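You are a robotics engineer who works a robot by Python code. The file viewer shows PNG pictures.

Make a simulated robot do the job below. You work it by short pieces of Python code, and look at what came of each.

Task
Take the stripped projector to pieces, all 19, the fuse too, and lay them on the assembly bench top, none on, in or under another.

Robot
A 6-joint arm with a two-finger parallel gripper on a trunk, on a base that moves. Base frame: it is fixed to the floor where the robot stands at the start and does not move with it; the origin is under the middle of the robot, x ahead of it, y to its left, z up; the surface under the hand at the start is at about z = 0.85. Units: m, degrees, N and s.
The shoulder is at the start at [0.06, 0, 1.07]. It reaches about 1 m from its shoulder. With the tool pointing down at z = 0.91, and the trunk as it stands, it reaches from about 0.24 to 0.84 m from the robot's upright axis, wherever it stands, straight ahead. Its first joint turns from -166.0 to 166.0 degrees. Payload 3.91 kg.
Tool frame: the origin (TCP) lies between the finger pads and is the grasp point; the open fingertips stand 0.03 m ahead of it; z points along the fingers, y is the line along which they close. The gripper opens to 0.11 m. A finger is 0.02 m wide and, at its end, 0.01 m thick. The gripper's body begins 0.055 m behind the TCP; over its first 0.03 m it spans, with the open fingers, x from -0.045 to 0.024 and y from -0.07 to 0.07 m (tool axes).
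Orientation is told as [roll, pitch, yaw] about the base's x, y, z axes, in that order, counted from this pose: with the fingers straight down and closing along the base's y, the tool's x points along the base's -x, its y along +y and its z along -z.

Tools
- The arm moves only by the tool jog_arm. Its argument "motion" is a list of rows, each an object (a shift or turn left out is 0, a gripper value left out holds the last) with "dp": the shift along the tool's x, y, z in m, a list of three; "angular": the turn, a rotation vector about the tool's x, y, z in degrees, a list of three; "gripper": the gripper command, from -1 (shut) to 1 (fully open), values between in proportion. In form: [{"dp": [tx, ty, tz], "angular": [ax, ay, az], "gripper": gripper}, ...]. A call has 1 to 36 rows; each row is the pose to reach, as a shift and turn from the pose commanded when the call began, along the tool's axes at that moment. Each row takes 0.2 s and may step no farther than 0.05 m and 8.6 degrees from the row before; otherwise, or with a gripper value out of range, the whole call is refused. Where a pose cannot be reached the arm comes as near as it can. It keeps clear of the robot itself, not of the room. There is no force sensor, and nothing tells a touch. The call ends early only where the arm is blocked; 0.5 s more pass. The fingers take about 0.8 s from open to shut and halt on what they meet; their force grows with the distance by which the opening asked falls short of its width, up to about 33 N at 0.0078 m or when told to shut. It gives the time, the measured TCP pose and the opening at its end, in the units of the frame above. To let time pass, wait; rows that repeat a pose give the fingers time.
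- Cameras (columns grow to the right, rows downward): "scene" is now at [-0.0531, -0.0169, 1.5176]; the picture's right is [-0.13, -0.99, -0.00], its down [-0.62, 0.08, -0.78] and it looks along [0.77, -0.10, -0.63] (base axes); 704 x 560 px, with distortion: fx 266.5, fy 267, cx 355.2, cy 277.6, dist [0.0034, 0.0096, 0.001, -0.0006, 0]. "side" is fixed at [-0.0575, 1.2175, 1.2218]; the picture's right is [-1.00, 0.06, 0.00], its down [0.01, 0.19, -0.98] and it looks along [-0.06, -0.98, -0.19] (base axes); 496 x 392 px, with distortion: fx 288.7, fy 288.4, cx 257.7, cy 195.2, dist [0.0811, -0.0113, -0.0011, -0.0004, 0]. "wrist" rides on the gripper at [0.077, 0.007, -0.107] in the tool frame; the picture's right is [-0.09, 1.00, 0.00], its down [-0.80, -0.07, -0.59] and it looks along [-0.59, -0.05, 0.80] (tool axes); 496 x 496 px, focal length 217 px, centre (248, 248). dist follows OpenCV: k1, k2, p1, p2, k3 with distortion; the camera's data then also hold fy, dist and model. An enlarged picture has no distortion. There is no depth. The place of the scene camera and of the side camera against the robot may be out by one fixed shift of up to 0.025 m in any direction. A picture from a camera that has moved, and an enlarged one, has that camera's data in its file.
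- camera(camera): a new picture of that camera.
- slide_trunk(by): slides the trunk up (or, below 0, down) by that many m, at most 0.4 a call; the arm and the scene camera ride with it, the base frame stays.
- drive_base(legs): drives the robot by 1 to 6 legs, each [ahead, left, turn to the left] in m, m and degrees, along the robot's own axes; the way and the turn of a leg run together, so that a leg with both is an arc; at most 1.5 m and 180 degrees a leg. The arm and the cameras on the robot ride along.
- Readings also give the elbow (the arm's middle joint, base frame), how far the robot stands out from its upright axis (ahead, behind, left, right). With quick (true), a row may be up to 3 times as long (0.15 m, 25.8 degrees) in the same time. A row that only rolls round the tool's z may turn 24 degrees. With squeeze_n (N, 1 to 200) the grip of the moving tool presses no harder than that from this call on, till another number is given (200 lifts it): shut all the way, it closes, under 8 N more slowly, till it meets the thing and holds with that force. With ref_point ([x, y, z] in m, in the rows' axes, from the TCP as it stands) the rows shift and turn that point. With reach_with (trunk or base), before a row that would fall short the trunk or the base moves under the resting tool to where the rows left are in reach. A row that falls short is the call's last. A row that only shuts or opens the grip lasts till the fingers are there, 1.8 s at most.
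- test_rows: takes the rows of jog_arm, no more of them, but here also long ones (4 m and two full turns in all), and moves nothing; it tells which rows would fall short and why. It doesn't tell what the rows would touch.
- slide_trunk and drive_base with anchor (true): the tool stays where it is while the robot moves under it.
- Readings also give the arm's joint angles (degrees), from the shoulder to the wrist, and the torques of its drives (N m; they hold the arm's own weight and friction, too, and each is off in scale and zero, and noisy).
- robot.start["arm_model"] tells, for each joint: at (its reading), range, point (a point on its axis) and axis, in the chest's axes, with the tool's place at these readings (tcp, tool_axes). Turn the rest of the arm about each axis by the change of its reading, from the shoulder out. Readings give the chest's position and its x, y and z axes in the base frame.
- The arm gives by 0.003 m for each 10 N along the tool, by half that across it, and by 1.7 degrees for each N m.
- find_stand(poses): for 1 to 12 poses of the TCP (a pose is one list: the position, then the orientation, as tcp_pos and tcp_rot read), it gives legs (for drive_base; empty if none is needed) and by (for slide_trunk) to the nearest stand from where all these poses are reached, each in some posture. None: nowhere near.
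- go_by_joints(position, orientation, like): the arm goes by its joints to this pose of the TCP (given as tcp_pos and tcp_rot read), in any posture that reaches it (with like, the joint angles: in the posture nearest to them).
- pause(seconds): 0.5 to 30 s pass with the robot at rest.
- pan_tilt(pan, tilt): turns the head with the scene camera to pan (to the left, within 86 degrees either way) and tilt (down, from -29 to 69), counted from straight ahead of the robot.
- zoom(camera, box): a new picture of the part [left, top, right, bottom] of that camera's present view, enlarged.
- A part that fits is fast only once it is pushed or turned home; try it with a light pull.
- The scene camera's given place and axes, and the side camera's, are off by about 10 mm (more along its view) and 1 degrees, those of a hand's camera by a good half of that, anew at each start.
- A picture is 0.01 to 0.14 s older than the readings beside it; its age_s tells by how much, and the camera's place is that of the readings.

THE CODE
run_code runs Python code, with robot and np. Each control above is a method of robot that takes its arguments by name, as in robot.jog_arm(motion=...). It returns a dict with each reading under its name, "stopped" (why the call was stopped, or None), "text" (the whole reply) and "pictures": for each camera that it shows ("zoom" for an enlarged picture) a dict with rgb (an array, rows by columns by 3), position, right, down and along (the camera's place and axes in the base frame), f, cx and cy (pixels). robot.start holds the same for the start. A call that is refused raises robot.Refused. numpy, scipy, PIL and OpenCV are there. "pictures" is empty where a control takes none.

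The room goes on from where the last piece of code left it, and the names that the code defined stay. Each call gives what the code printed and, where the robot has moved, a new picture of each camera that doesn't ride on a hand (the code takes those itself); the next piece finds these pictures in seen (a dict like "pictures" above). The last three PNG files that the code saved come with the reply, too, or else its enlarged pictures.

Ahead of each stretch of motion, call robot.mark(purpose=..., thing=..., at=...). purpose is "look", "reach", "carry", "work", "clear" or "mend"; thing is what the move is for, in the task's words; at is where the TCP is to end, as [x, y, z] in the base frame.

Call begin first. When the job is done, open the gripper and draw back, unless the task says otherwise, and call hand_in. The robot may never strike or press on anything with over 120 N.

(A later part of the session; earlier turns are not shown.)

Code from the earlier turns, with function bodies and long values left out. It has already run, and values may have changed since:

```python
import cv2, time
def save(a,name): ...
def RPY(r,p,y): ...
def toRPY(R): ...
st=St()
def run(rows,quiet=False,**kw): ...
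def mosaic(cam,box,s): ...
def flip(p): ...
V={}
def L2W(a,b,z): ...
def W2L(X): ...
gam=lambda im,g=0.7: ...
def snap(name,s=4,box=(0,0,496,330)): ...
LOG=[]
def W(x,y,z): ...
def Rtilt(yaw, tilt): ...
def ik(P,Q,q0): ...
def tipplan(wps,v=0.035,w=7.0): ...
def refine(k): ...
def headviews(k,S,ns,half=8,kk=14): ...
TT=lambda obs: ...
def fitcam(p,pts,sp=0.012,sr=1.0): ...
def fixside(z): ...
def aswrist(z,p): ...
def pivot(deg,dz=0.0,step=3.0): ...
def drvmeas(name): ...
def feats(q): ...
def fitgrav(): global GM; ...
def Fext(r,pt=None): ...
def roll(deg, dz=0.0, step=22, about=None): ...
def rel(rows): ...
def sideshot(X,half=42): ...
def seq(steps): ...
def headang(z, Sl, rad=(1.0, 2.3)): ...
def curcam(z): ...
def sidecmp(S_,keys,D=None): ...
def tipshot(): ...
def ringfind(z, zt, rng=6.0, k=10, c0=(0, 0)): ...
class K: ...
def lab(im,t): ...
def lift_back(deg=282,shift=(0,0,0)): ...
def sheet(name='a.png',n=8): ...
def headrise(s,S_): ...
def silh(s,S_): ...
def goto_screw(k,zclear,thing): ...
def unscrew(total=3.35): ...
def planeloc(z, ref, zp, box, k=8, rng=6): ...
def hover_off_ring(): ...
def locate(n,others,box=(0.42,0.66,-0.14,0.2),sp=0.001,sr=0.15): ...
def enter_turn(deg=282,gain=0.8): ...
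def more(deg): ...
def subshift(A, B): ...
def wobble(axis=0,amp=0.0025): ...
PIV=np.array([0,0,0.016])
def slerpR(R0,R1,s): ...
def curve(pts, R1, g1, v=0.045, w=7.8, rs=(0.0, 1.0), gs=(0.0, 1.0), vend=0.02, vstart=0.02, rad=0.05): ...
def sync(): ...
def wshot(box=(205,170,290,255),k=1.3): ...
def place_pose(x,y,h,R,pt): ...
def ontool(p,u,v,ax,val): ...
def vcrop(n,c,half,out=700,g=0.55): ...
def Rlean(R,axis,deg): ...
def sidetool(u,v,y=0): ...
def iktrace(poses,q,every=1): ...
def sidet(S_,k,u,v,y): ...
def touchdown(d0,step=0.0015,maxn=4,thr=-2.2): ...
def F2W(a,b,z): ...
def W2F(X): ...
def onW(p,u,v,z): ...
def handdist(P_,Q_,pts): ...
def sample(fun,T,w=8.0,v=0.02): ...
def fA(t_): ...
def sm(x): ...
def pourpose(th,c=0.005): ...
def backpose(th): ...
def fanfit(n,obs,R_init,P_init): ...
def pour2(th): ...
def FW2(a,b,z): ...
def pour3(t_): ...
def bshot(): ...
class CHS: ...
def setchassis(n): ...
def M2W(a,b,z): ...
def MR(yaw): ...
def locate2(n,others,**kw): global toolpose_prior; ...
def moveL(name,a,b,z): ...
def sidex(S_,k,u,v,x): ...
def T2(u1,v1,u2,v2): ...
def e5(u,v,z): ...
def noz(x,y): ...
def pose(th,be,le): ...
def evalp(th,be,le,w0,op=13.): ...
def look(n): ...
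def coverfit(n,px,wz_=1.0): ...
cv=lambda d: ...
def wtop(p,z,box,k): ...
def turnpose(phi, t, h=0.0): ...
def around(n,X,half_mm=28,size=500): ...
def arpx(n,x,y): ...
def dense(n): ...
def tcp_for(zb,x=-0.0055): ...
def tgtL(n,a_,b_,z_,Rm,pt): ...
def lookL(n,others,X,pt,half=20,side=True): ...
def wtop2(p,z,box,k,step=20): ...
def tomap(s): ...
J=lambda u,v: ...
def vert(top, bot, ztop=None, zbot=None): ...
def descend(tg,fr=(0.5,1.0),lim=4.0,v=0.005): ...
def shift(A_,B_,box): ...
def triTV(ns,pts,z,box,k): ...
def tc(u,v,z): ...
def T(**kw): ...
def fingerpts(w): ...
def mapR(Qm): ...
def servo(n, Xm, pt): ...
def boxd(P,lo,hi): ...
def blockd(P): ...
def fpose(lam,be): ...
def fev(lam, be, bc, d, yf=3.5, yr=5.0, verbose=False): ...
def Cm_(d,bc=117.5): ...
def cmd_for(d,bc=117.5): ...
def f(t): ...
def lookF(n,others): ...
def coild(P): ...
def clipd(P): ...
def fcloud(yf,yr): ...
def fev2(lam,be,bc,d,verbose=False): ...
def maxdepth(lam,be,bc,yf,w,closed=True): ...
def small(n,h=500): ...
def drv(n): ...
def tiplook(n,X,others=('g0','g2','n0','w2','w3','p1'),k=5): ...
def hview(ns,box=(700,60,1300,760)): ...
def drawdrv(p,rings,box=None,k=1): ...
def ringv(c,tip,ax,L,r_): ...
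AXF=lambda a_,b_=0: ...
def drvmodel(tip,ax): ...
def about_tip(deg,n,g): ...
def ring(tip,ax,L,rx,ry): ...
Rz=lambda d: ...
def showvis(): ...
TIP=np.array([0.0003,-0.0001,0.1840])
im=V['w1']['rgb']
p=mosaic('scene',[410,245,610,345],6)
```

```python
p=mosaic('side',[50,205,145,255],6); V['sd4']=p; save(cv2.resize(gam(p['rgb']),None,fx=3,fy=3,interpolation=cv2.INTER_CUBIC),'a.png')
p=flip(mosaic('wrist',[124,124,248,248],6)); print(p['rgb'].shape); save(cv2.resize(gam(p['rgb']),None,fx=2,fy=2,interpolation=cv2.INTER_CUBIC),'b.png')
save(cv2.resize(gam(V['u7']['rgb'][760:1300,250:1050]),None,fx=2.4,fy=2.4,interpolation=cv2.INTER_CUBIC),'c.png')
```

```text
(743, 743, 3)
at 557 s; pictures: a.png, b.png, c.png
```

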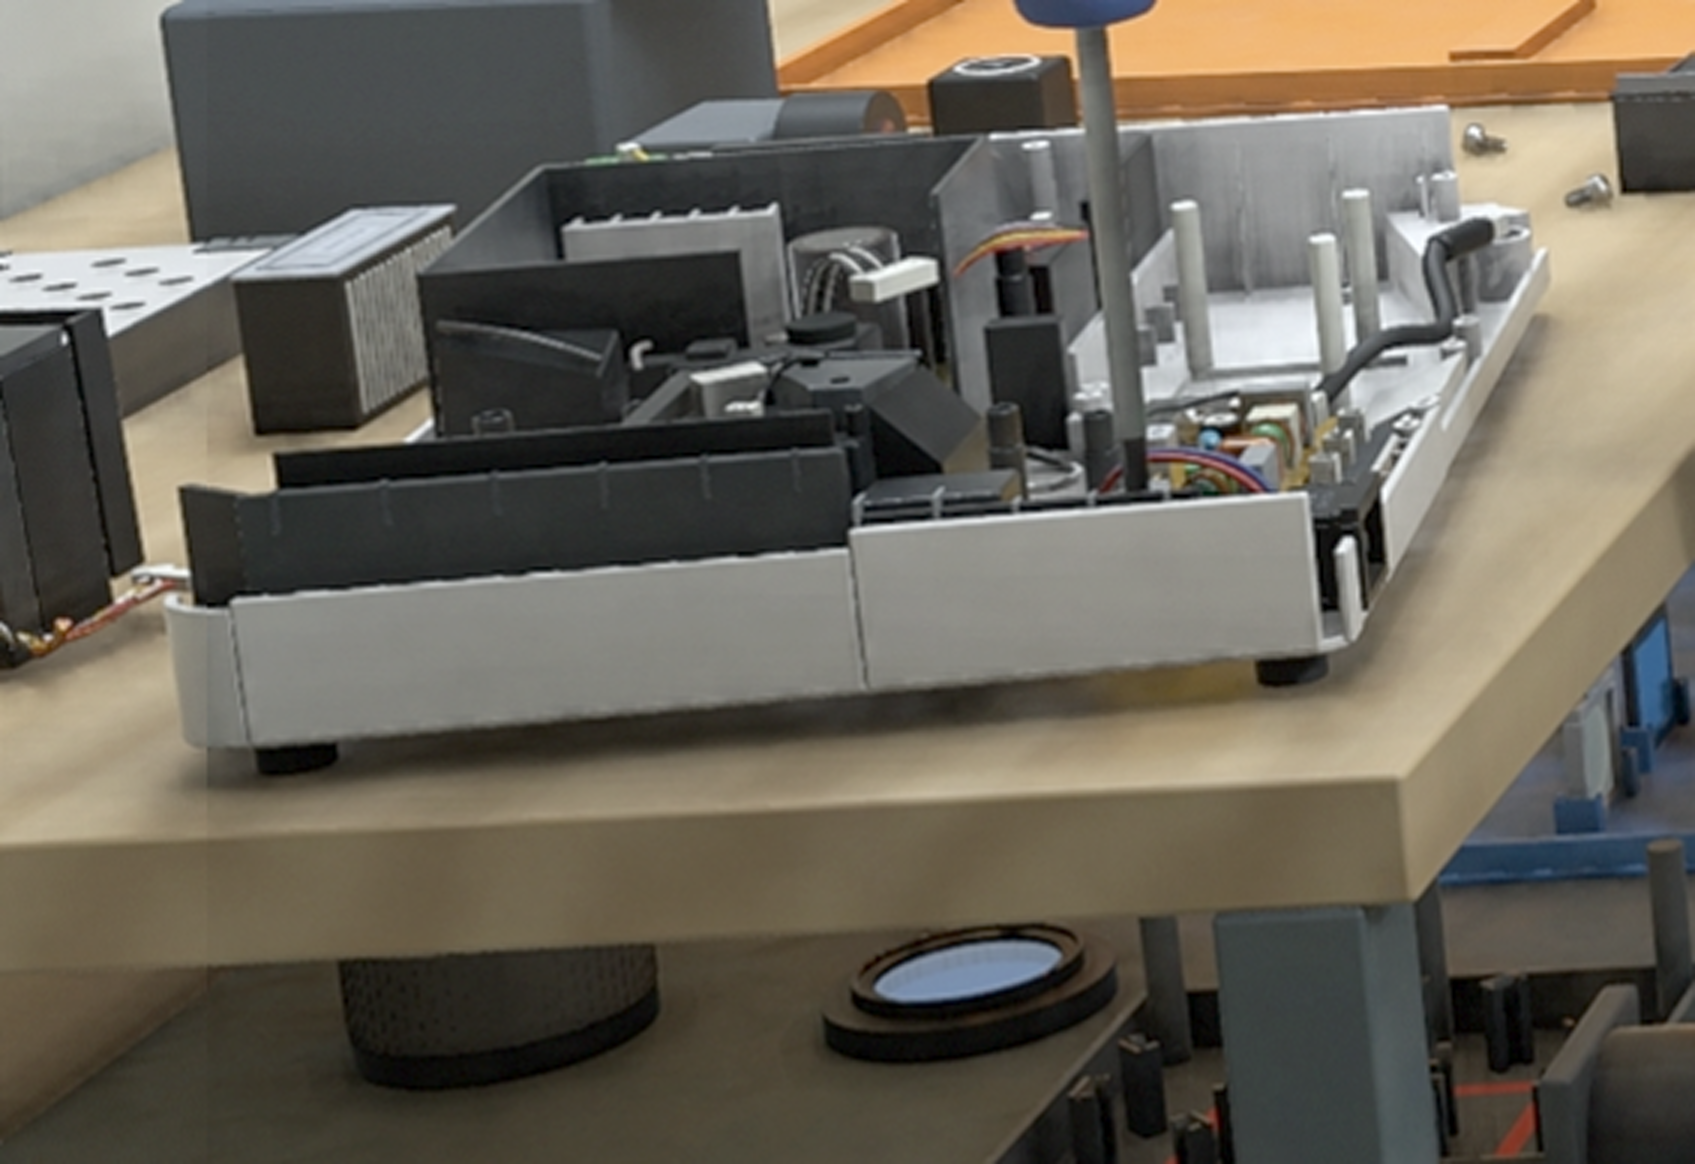

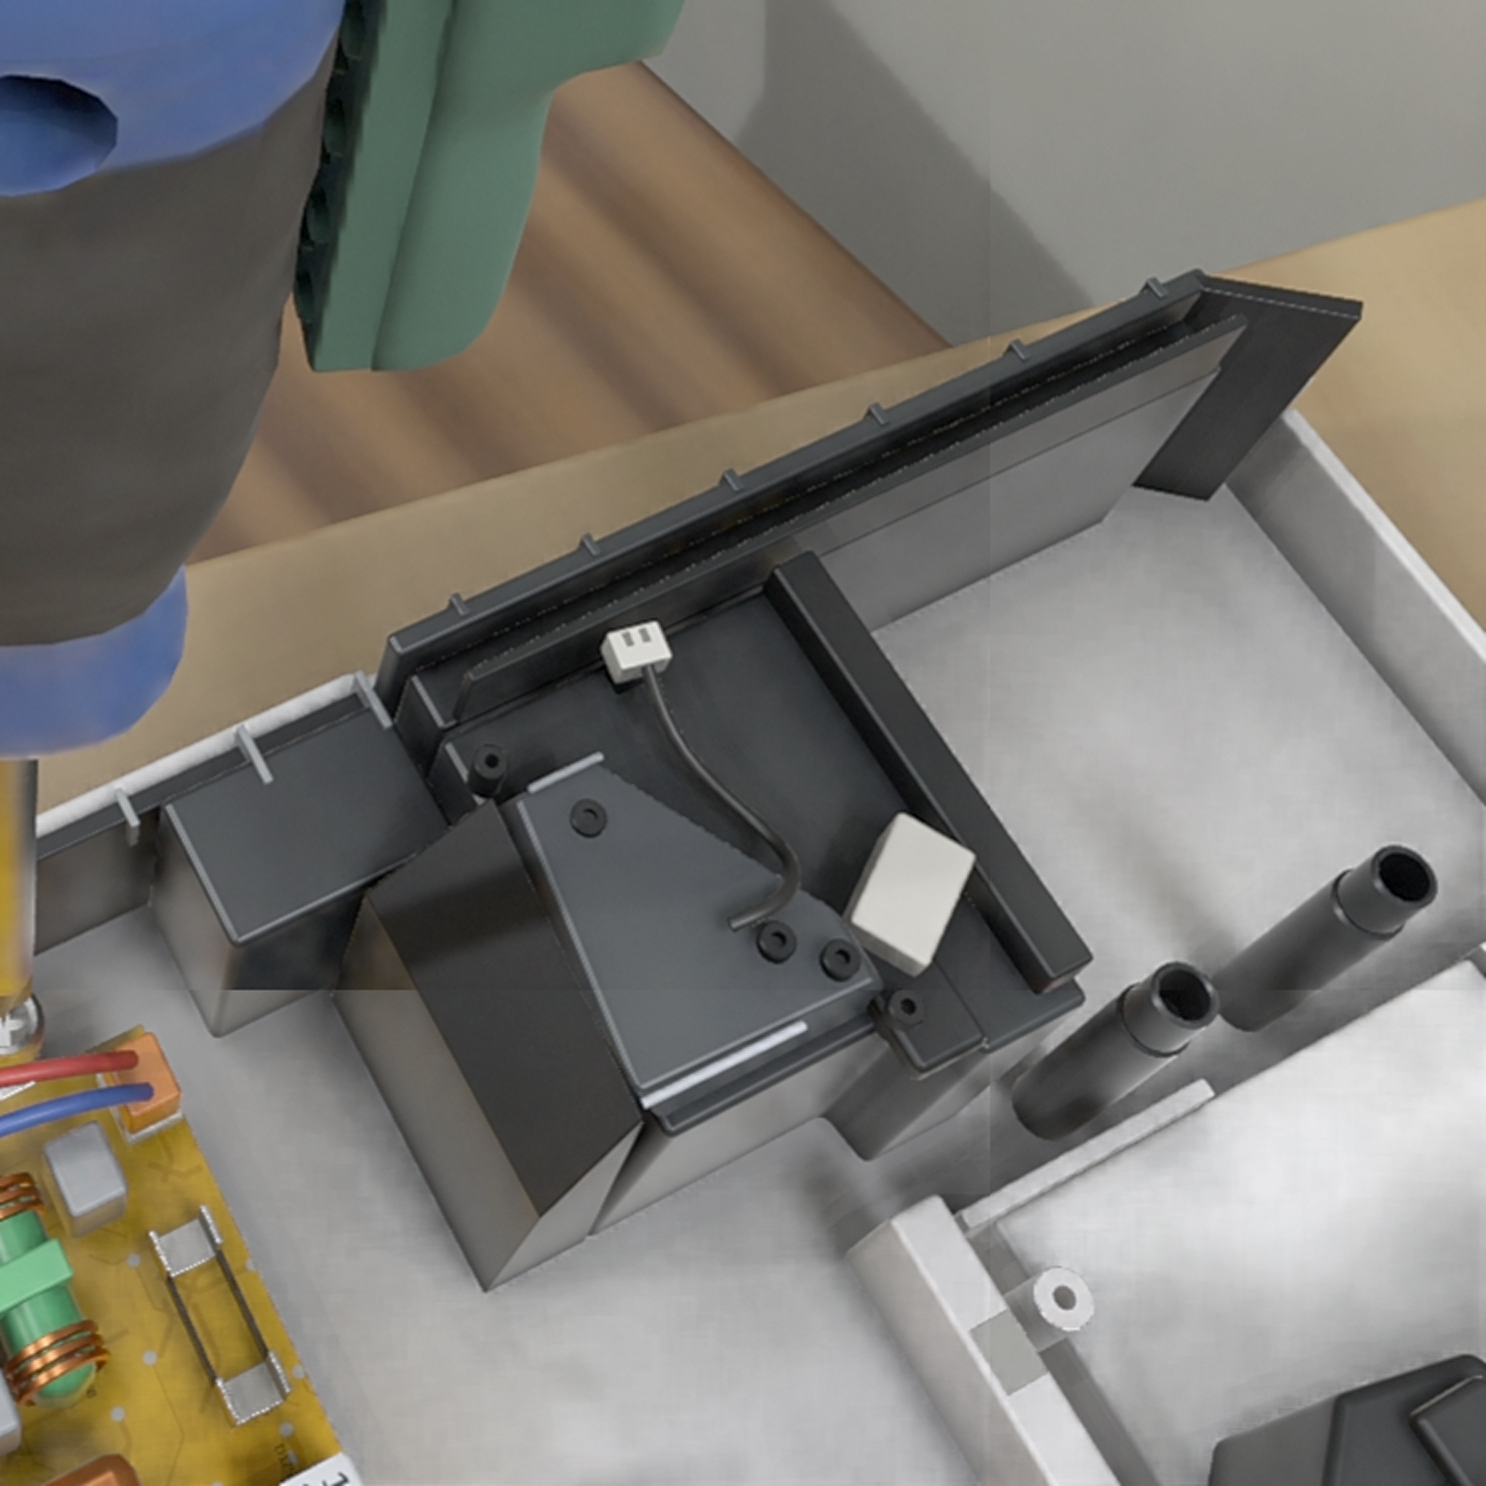

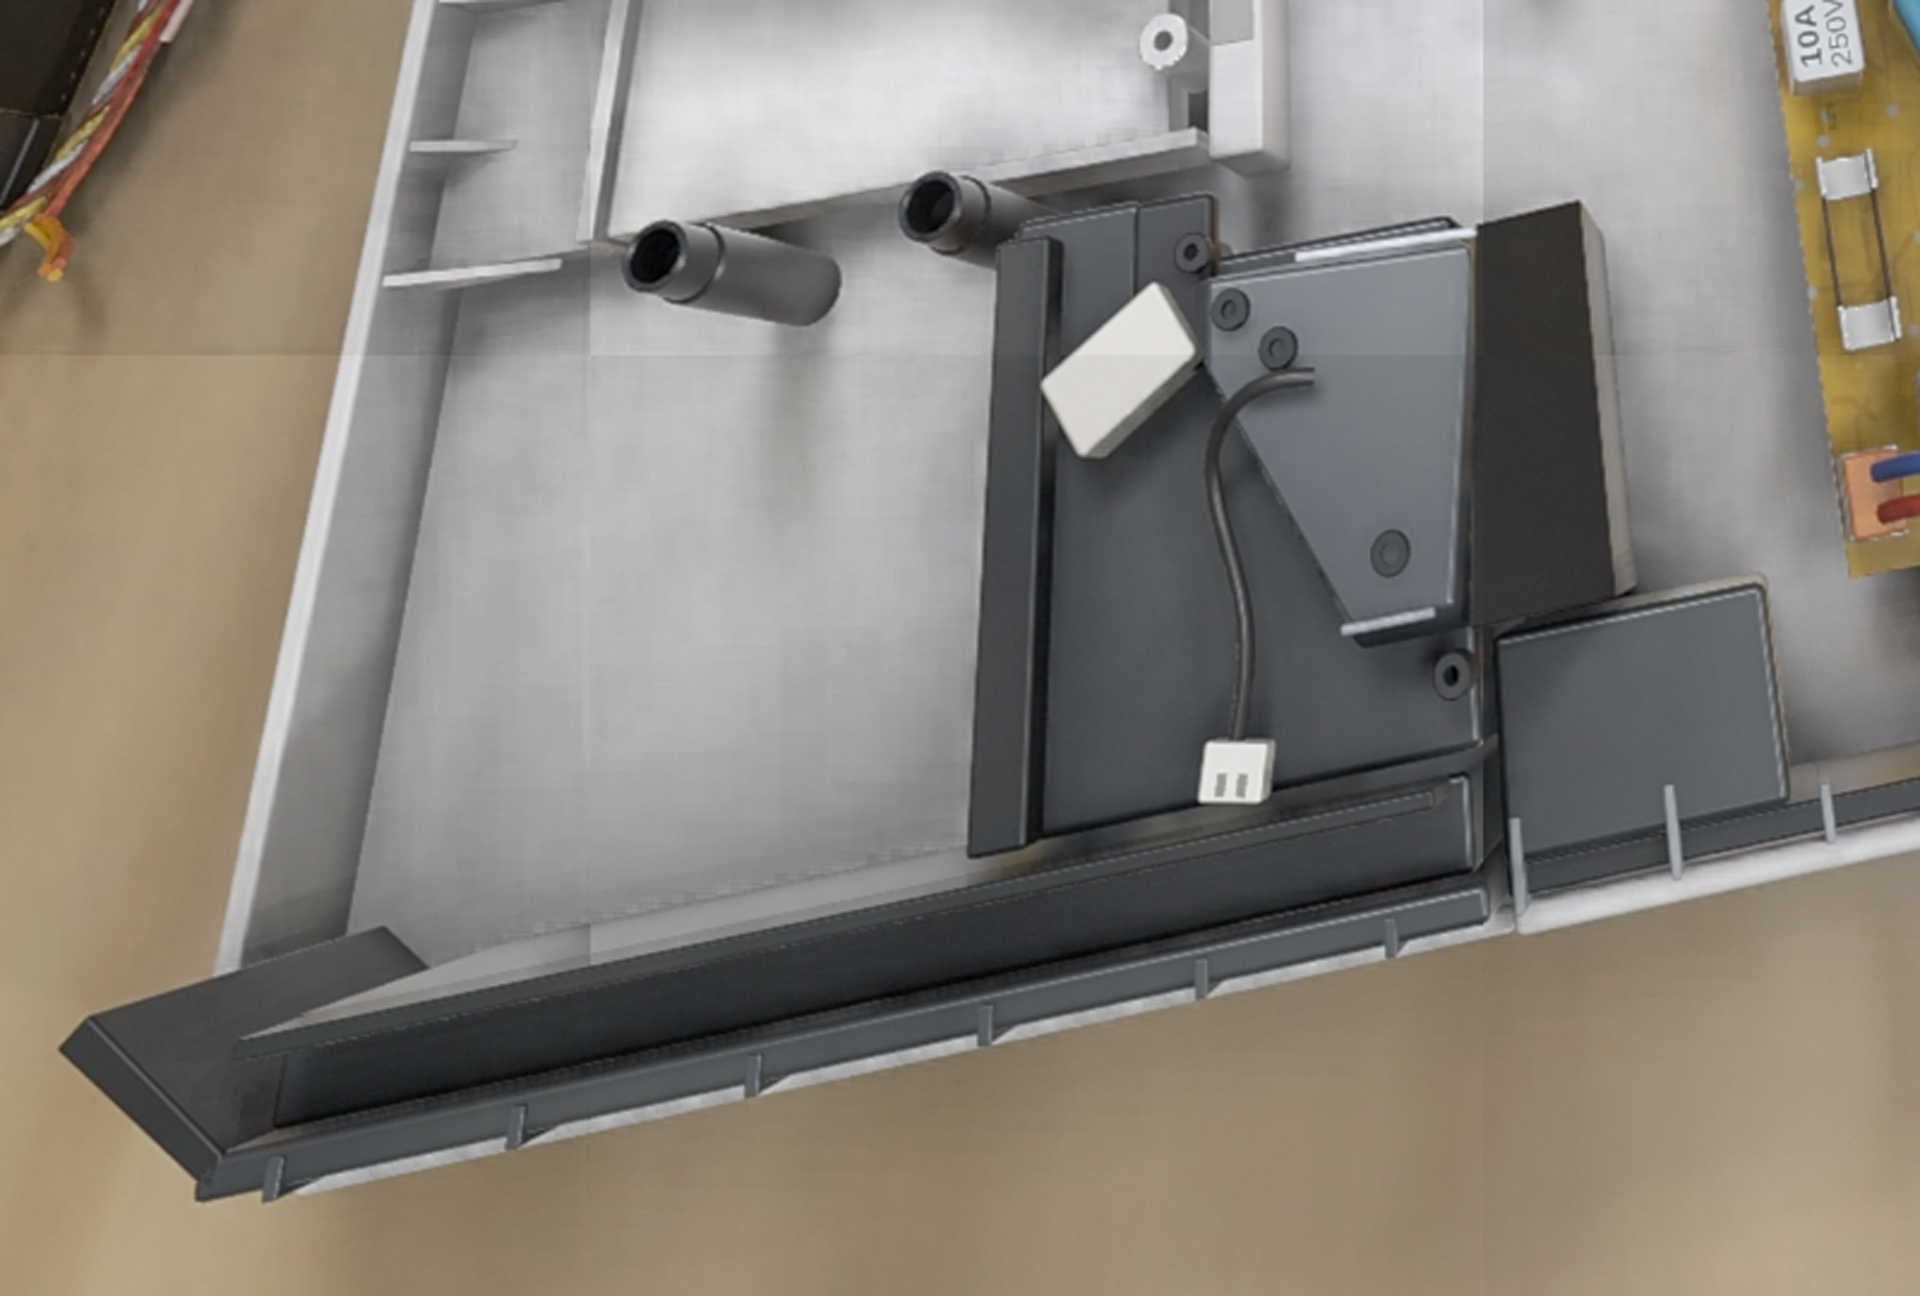

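```python
for r in LOG:
    if r['tcp_pos'][1]<-0.5 and 100<r['time_s']<470: print(r['time_s'],r['tcp_pos'],r['tcp_rot'],'w',r['grip_width'],'F',Fext(r)[0],r['joint angles'])
print(st.p,toRPY(st.R),st.last['joint angles'])
Qd=Rtilt(92.7,62); Pd=W(0.4765,-0.6375,0.9405); print('tip',Pd+Qd@TIP)
rows=curve([st.p+[0,0,0.07],W(0.46,-0.25,1.13),W(0.4765,-0.60,1.0),Pd+[0,0,0.012]],Qd,-1,v=0.047,w=7,rs=(0.3,0.9),vend=0.008,vstart=0.012,rad=0.09)
print(len(rows)); q=np.array(st.last['joint angles'])
for i,(P_,Q_,G_) in enumerate(rows):
    q=ik(P_,Q_,q); print(i,P_.round(3),(P_+Q_@TIP).round(3),q.round(0))
```

```text
247.2 [0.4717, -0.6386, 0.9536] [0.6, 62.2, 92.9] w 0.0331 F [-1.8  1.5  1.1] [50.6, 62.7, 0.0, 75.3, -111.7, 35.2, -44.9]
248.1 [0.4771, -0.6368, 0.9409] [-0.2, 62.2, 92.6] w 0.0331 F [-1.6  2.5  0.5] [50.6, 64.0, 0.0, 74.8, -113.3, 35.1, -42.9]
250.2 [0.4751, -0.6184, 0.8799] [-0.1, 62.2, 92.7] w 0.0325 F [-1.4 -0.3 -0.3] [50.3, 69.1, 0.0, 76.1, -120.7, 38.1, -33.6]
252.4 [0.4747, -0.618, 0.8839] [-0.5, 61.8, 92.3] w 0.0482 F [-1.6 -0.  -0.5] [50.2, 68.5, 0.0, 76.5, -120.4, 37.8, -33.6]
[0.4316 0.1493 1.0748] [ 0.   0.  81.5] [-31.3, 20.2, 0.0, 97.6, 0.2, 62.3, -50.4]
tip [ 0.4843 -0.7999  0.8544]
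22
0 [0.432 0.149 1.094] [0.432 0.149 0.91 ] [-31.  18.   0.  96.   0.  66. -50.]
1 [0.432 0.144 1.126] [0.432 0.144 0.942] [-31.  16.   0.  93.   0.  71. -51.]
2 [0.435 0.106 1.143] [0.435 0.106 0.959] [-25.  14.   0.  93.   0.  73. -56.]
3 [0.438 0.061 1.142] [0.438 0.061 0.958] [-19.  13.   0.  94.   0.  73. -63.]
4 [0.441 0.016 1.14 ] [0.441 0.016 0.956] [-12.  13.   0.  94.   0.  73. -69.]
5 [ 0.444 -0.029  1.138] [ 0.444 -0.029  0.954] [ -5.  14.   0.  94.   0.  72. -76.]
6 [ 0.448 -0.074  1.137] [ 0.447 -0.079  0.953] [  1.  15.   0.  93.  -1.  72. -82.]
7 [ 0.451 -0.119  1.135] [ 0.45  -0.141  0.952] [  5.  16.   0.  93.  -7.  71. -85.]
8 [ 0.454 -0.164  1.133] [ 0.453 -0.203  0.953] [  8.  18.   0.  93. -13.  68. -87.]
9 [ 0.457 -0.209  1.129] [ 0.456 -0.265  0.954] [ 12.  20.   0.  93. -19.  65. -89.]
10 [ 0.46  -0.254  1.122] [ 0.459 -0.325  0.952] [ 16.  23.   0.  93. -25.  61. -90.]
11 [ 0.462 -0.298  1.111] [ 0.461 -0.384  0.948] [ 20.  26.   0.  93. -32.  56. -89.]
12 [ 0.464 -0.341  1.096] [ 0.464 -0.442  0.942] [ 23.  29.   0.  94. -41.  50. -86.]
13 [ 0.466 -0.383  1.081] [ 0.467 -0.498  0.937] [ 27.  33.   0.  94. -51.  45. -81.]
14 [ 0.468 -0.426  1.065] [ 0.47  -0.553  0.932] [ 32.  37.   0.  94. -63.  41. -74.]
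15 [ 0.47  -0.468  1.049] [ 0.474 -0.607  0.929] [ 36.  41.   0.  93. -76.  38. -65.]
16 [ 0.472 -0.51   1.033] [ 0.477 -0.66   0.926] [ 40.  46.   0.  91. -90.  37. -57.]
17 [ 0.474 -0.553  1.018] [ 0.481 -0.711  0.925] [  44.   51.    0.   87. -102.   37.  -49.]
18 [ 0.476 -0.591  1.   ] [ 0.484 -0.754  0.914] [  47.   56.    0.   82. -108.   37.  -47.]
19 [ 0.476 -0.616  0.979] [ 0.484 -0.778  0.893] [  49.   59.    0.   78. -109.   35.  -46.]
20 [ 0.476 -0.63   0.962] [ 0.484 -0.792  0.876] [  50.   62.    0.   76. -111.   35.  -46.]
21 [ 0.476 -0.638  0.952] [ 0.484 -0.8    0.866] [  50.   63.    0.   74. -111.   35.  -45.]
at 557 s; pictures: none, as the robot has not moved
```

```python
Pd=W(0.4755,-0.6385,0.9425)
rows=curve([st.p+[0,0,0.07],W(0.46,-0.25,1.13),W(0.4755,-0.60,1.0),Pd+[0,0,0.004]],Qd,-1,v=0.047,w=7,rs=(0.3,0.9),vend=0.006,vstart=0.012,rad=0.09)
robot.mark(purpose='carry',thing='screwdriver',at=[0.4755,-0.619,0.880])
r=run(rows); print(Fext(r,TIP)); Pr,Qr=np.array(r['tcp_pos']),RPY(*r['tcp_rot']); print('tip',Pr+Qr@TIP)
snap('v1'); save(np.hstack([gam(cv2.resize(V[n]['rgb'],(990,660),interpolation=cv2.INTER_AREA)) for n in('s5','v1')]),'a.png'); print(V['s5']['tcp'])
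```

```text
t 562.8 L [-121.7 -625.4  944.6] pos [0.4799, -0.6368, 0.9446] rot [0.1, 61.7, 92.9] w 0.0318 stop None 
  err mm [ 4.4  1.7 -1.9] J [50.1, 63.7, 0.0, 74.5, -111.5, 34.8, -44.7] T [0.67, -28.07, 1.11, -6.12, -0.34, 0.9, 0.02]
(array([-1.7,  2.6,  0.9]), -0.05)
tip [ 0.4879 -0.7988  0.8576]
([0.4717, -0.6386, 0.9536], [0.6, 62.2, 92.9])
at 563 s; pictures: scene, side, a.png
```

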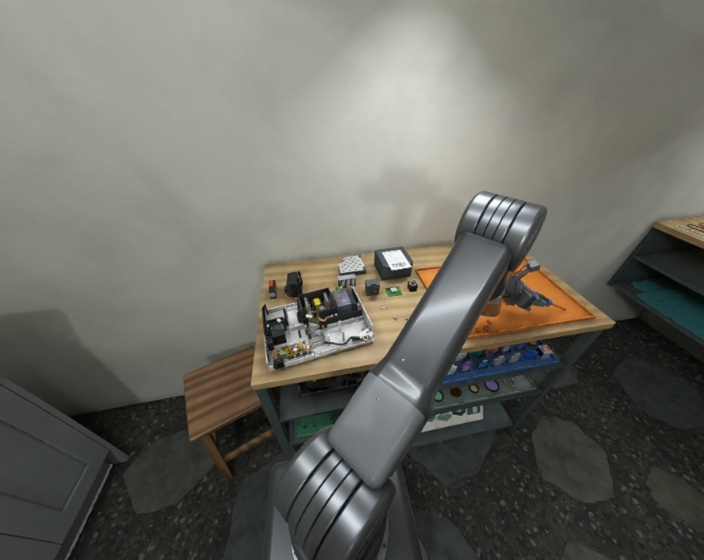

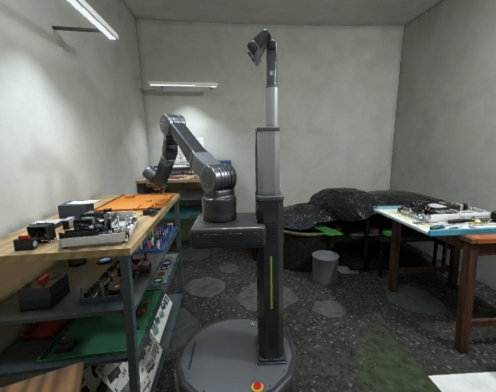

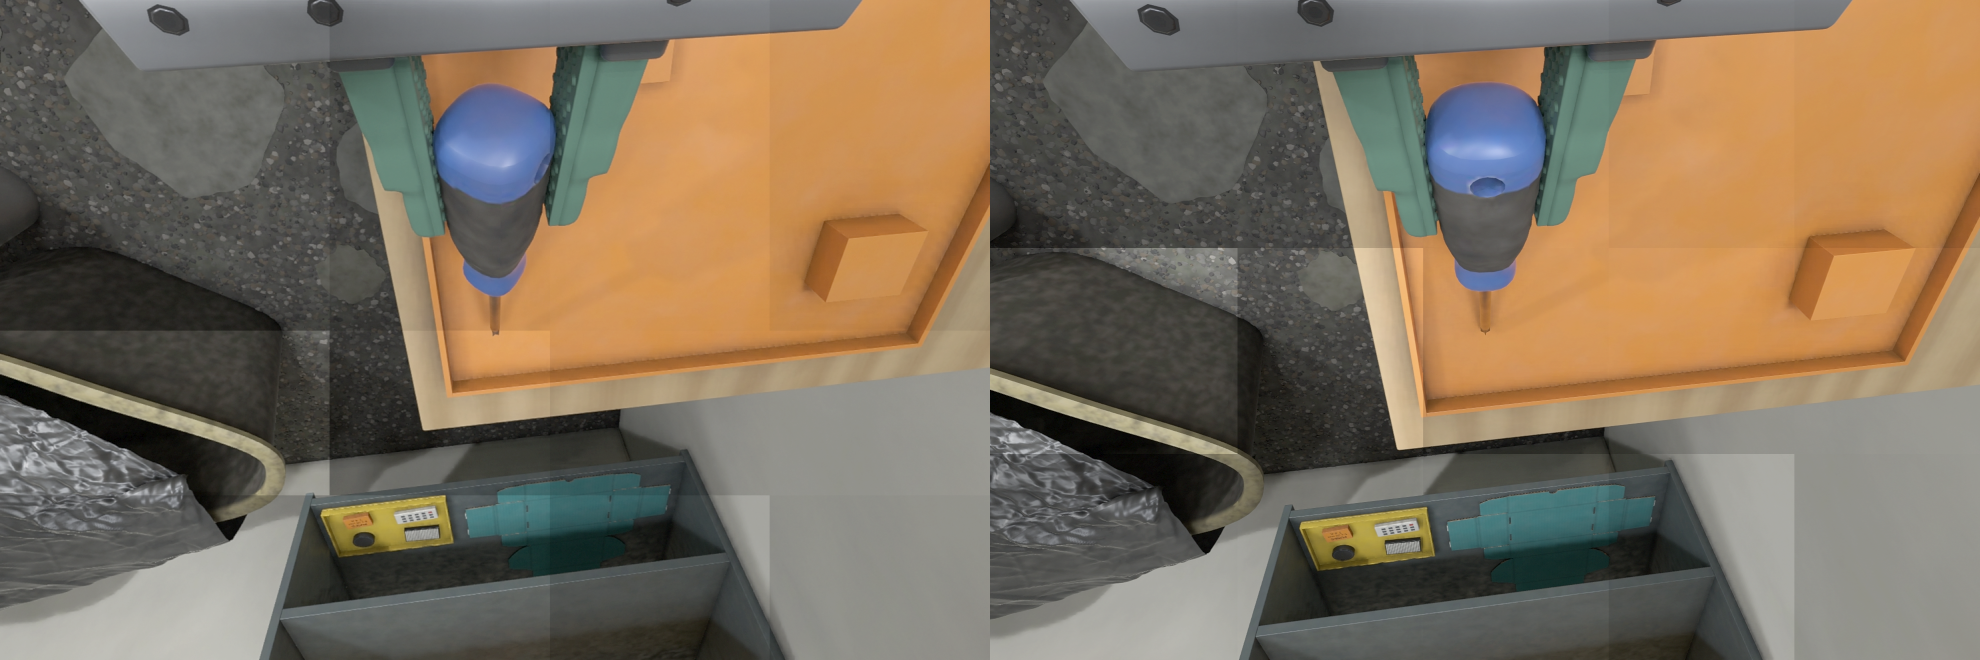

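```python
P0=st.p+[-0.002,0,-0.004]; piv0=P0+Qd@PIV; tip0=P0+Qd@TIP; Lh=np.linalg.norm(piv0-tip0); hd=(piv0-tip0)*[1,1,0]; hd/=np.linalg.norm(hd)
e0=np.arcsin((piv0[2]-tip0[2])/Lh); e1=np.arcsin((0.8802+(Qd@PIV)[2]-tip0[2])/Lh); print(np.degrees([e0,e1]))
rows=[(P0,Qd,-1.0)]
for s in(0.12,0.28,0.46,0.64,0.8,0.92,1.0):
    e=e0+(e1-e0)*s; rows.append((tip0+Lh*(hd*np.cos(e)+np.array([0,0,np.sin(e)]))-Qd@PIV,Qd,-1.0))
robot.mark(purpose='carry',thing='screwdriver',at=[float(x) for x in rows[-1][0]])
r=run(rows,squeeze_n=7); print(Fext(r))
snap('v2'); save(np.hstack([gam(cv2.resize(V[n]['rgb'],(990,660),interpolation=cv2.INTER_AREA)) for n in('s4','v2')]),'a.png')
```

```text
[27.8977  5.57  ]
t 564.8 L [-121.3 -604.5  877.6] pos [0.4769, -0.6161, 0.8776] rot [0.1, 61.8, 92.9] w 0.0318 stop None 
  err mm [ 4.3  3.7 -2.6] J [50.1, 69.4, 0.0, 75.9, -120.3, 38.0, -33.9] T [0.42, -25.14, 0.51, -4.52, -0.26, 0.55, 0.08]
(array([-1.3,  1.1, -2. ]), 0.01)
at 565 s; pictures: scene, side, a.png
```

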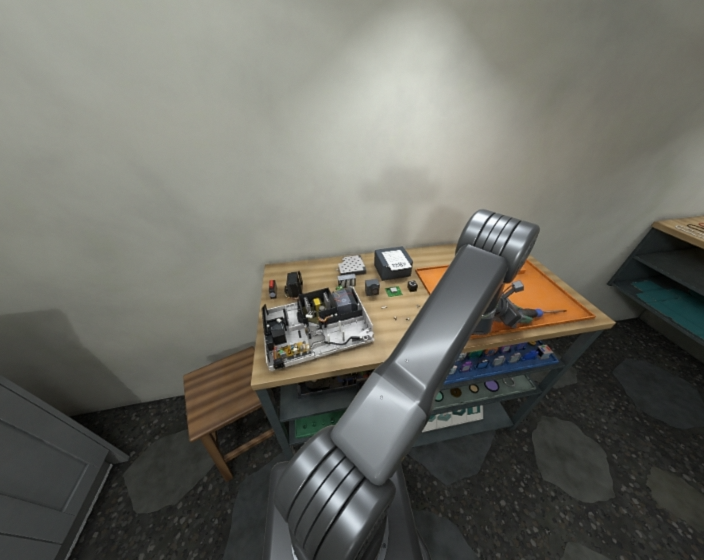

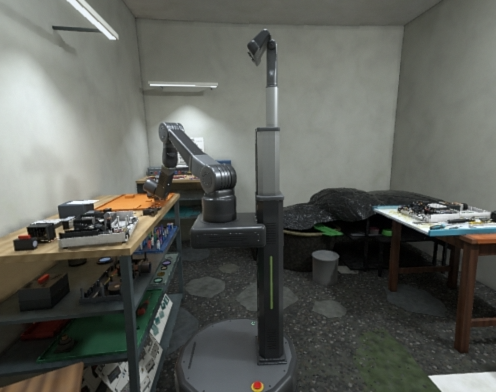

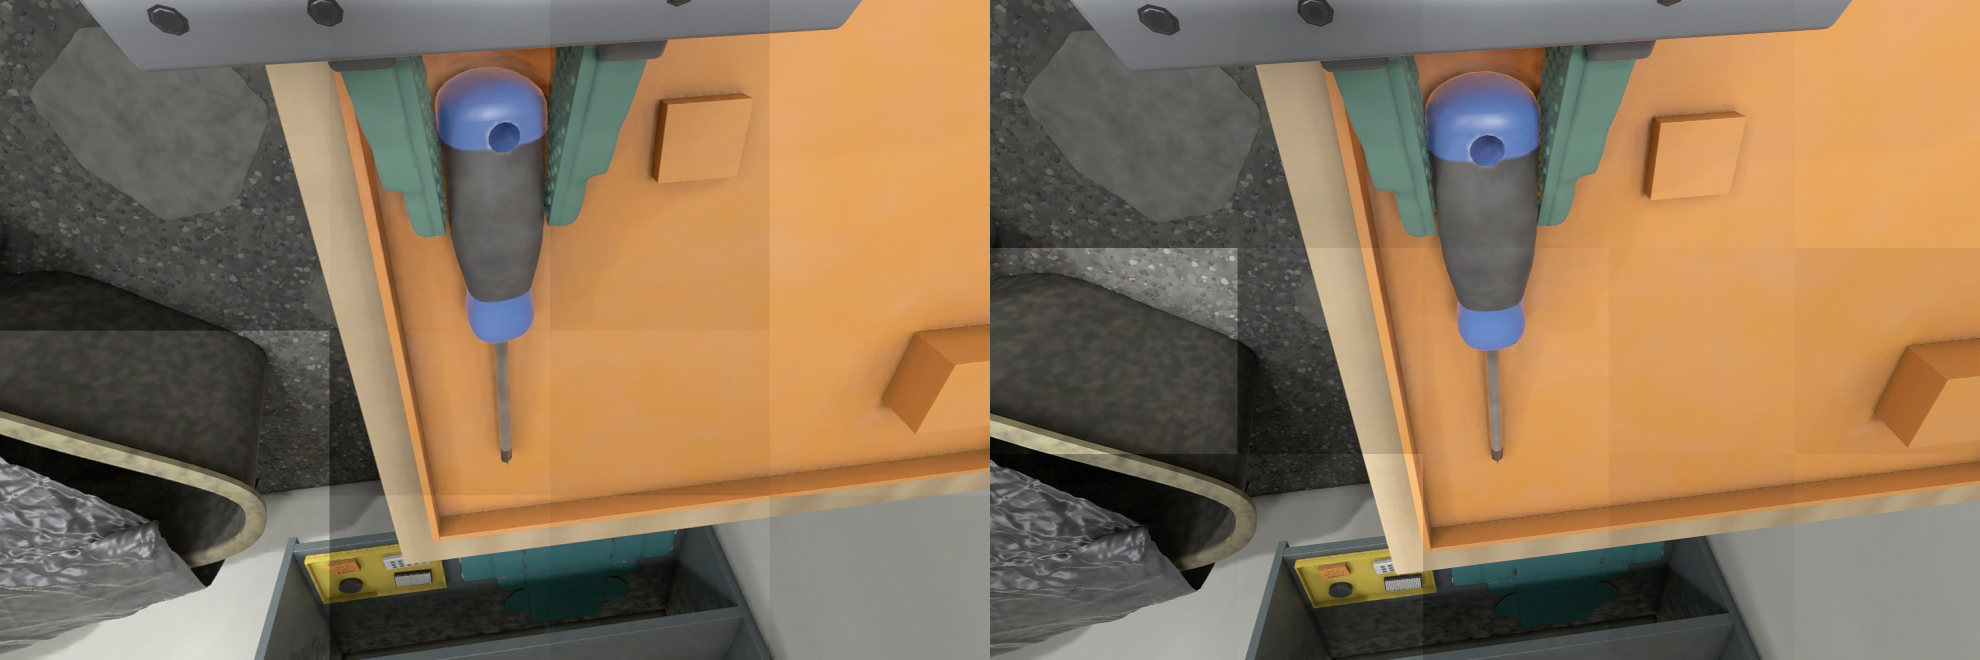

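```python
X=L2W(-40,75,880)
ims=[around(n,X,28,650) for n in('u13','u7','u15','u10','u12','u2')]
save(np.vstack([np.hstack(ims[:3]),np.hstack(ims[3:])]),'a.png')
```

```text
at 565 s; pictures: a.png
```

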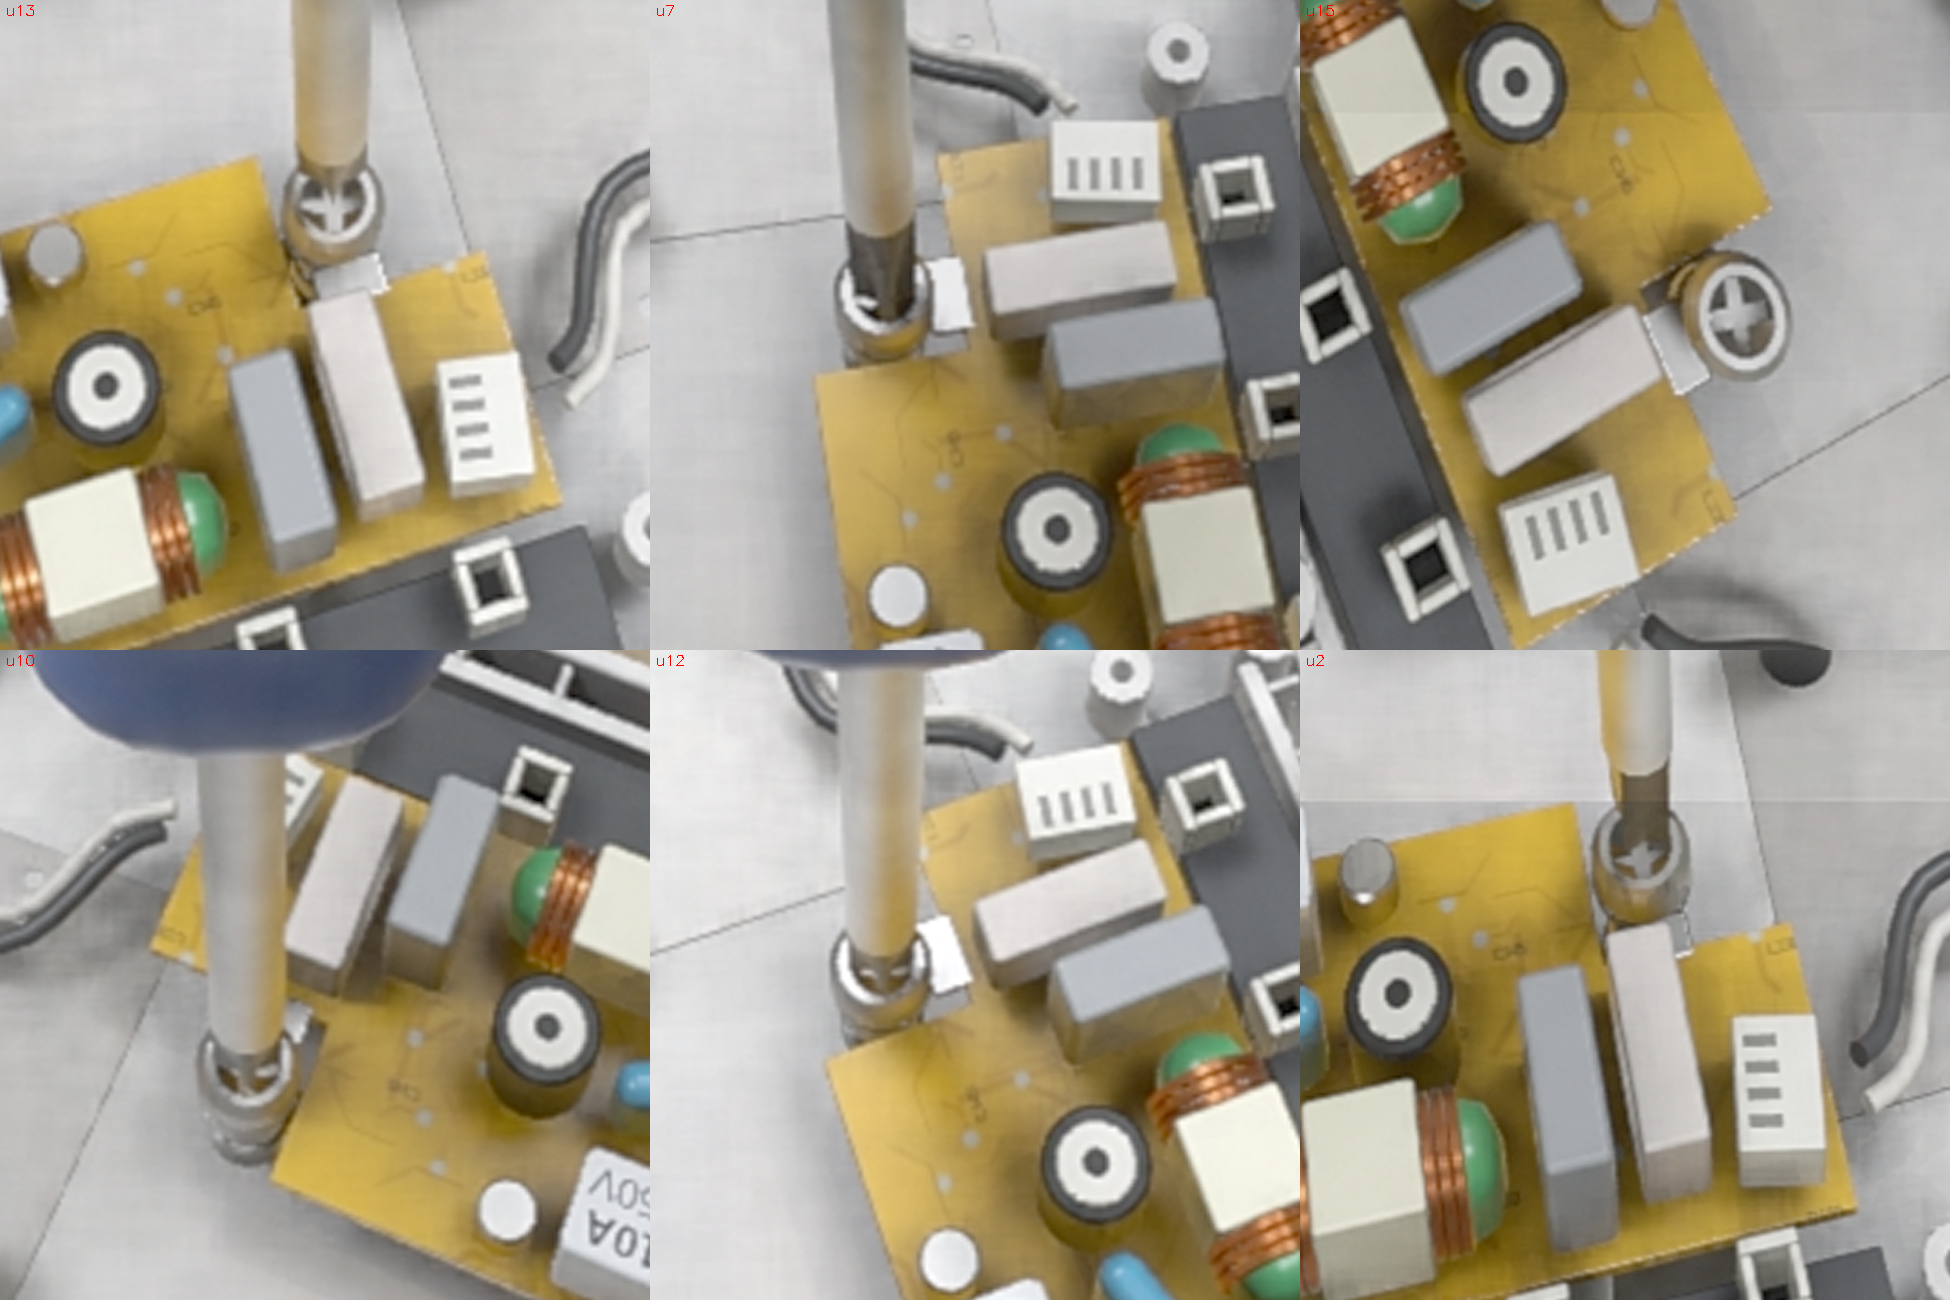

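```python
print('white RL',T(u13=(313,302),u15=(1637,306),u10=(337,965),u12=(995,958)))
print('white RR',T(u13=(366,291),u15=(1664,362),u10=(288,955),u12=(975,908)))
print('grey RL',T(u13=(233,366),u15=(1550,224),u10=(437,950),u12=(1078,1022)))
print('cap',T(u13=(105,385),u15=(1516,80),u10=(548,1027),u12=(1096,1162)))
print('small cap',T(u13=(55,252),u10=(507,1211),u12=(949,1261)))
print('screw',T(u13=(335,205),u15=(1742,318)))
X=L2W(-52,140,880)
ims=[around(n,X,38,650) for n in('u13','u6','u15','u10','u14','u2')]
save(np.vstack([np.hstack(ims[:3]),np.hstack(ims[3:])]),'a.png')
```

```text
white RL (array([-39.8,  76.2, 887.9]), array([0.2, 0.6, 0.8, 1.4]))
white RR (array([-39.6,  71.6, 886.2]), array([0.4, 0.8, 1. , 1.5]))
grey RL (array([-43.8,  84. , 891. ]), array([0.4, 0.3, 1.2, 1.8]))
cap (array([-41.7,  94.3, 889.8]), array([0.2, 0.5, 1.1, 1.7]))
small cap (array([-28.7,  96. , 882.2]), array([0.6, 1.1, 1.7]))
screw (array([-30.4,  71.2, 878.8]), array([0., 0.]))
at 565 s; pictures: a.png
```

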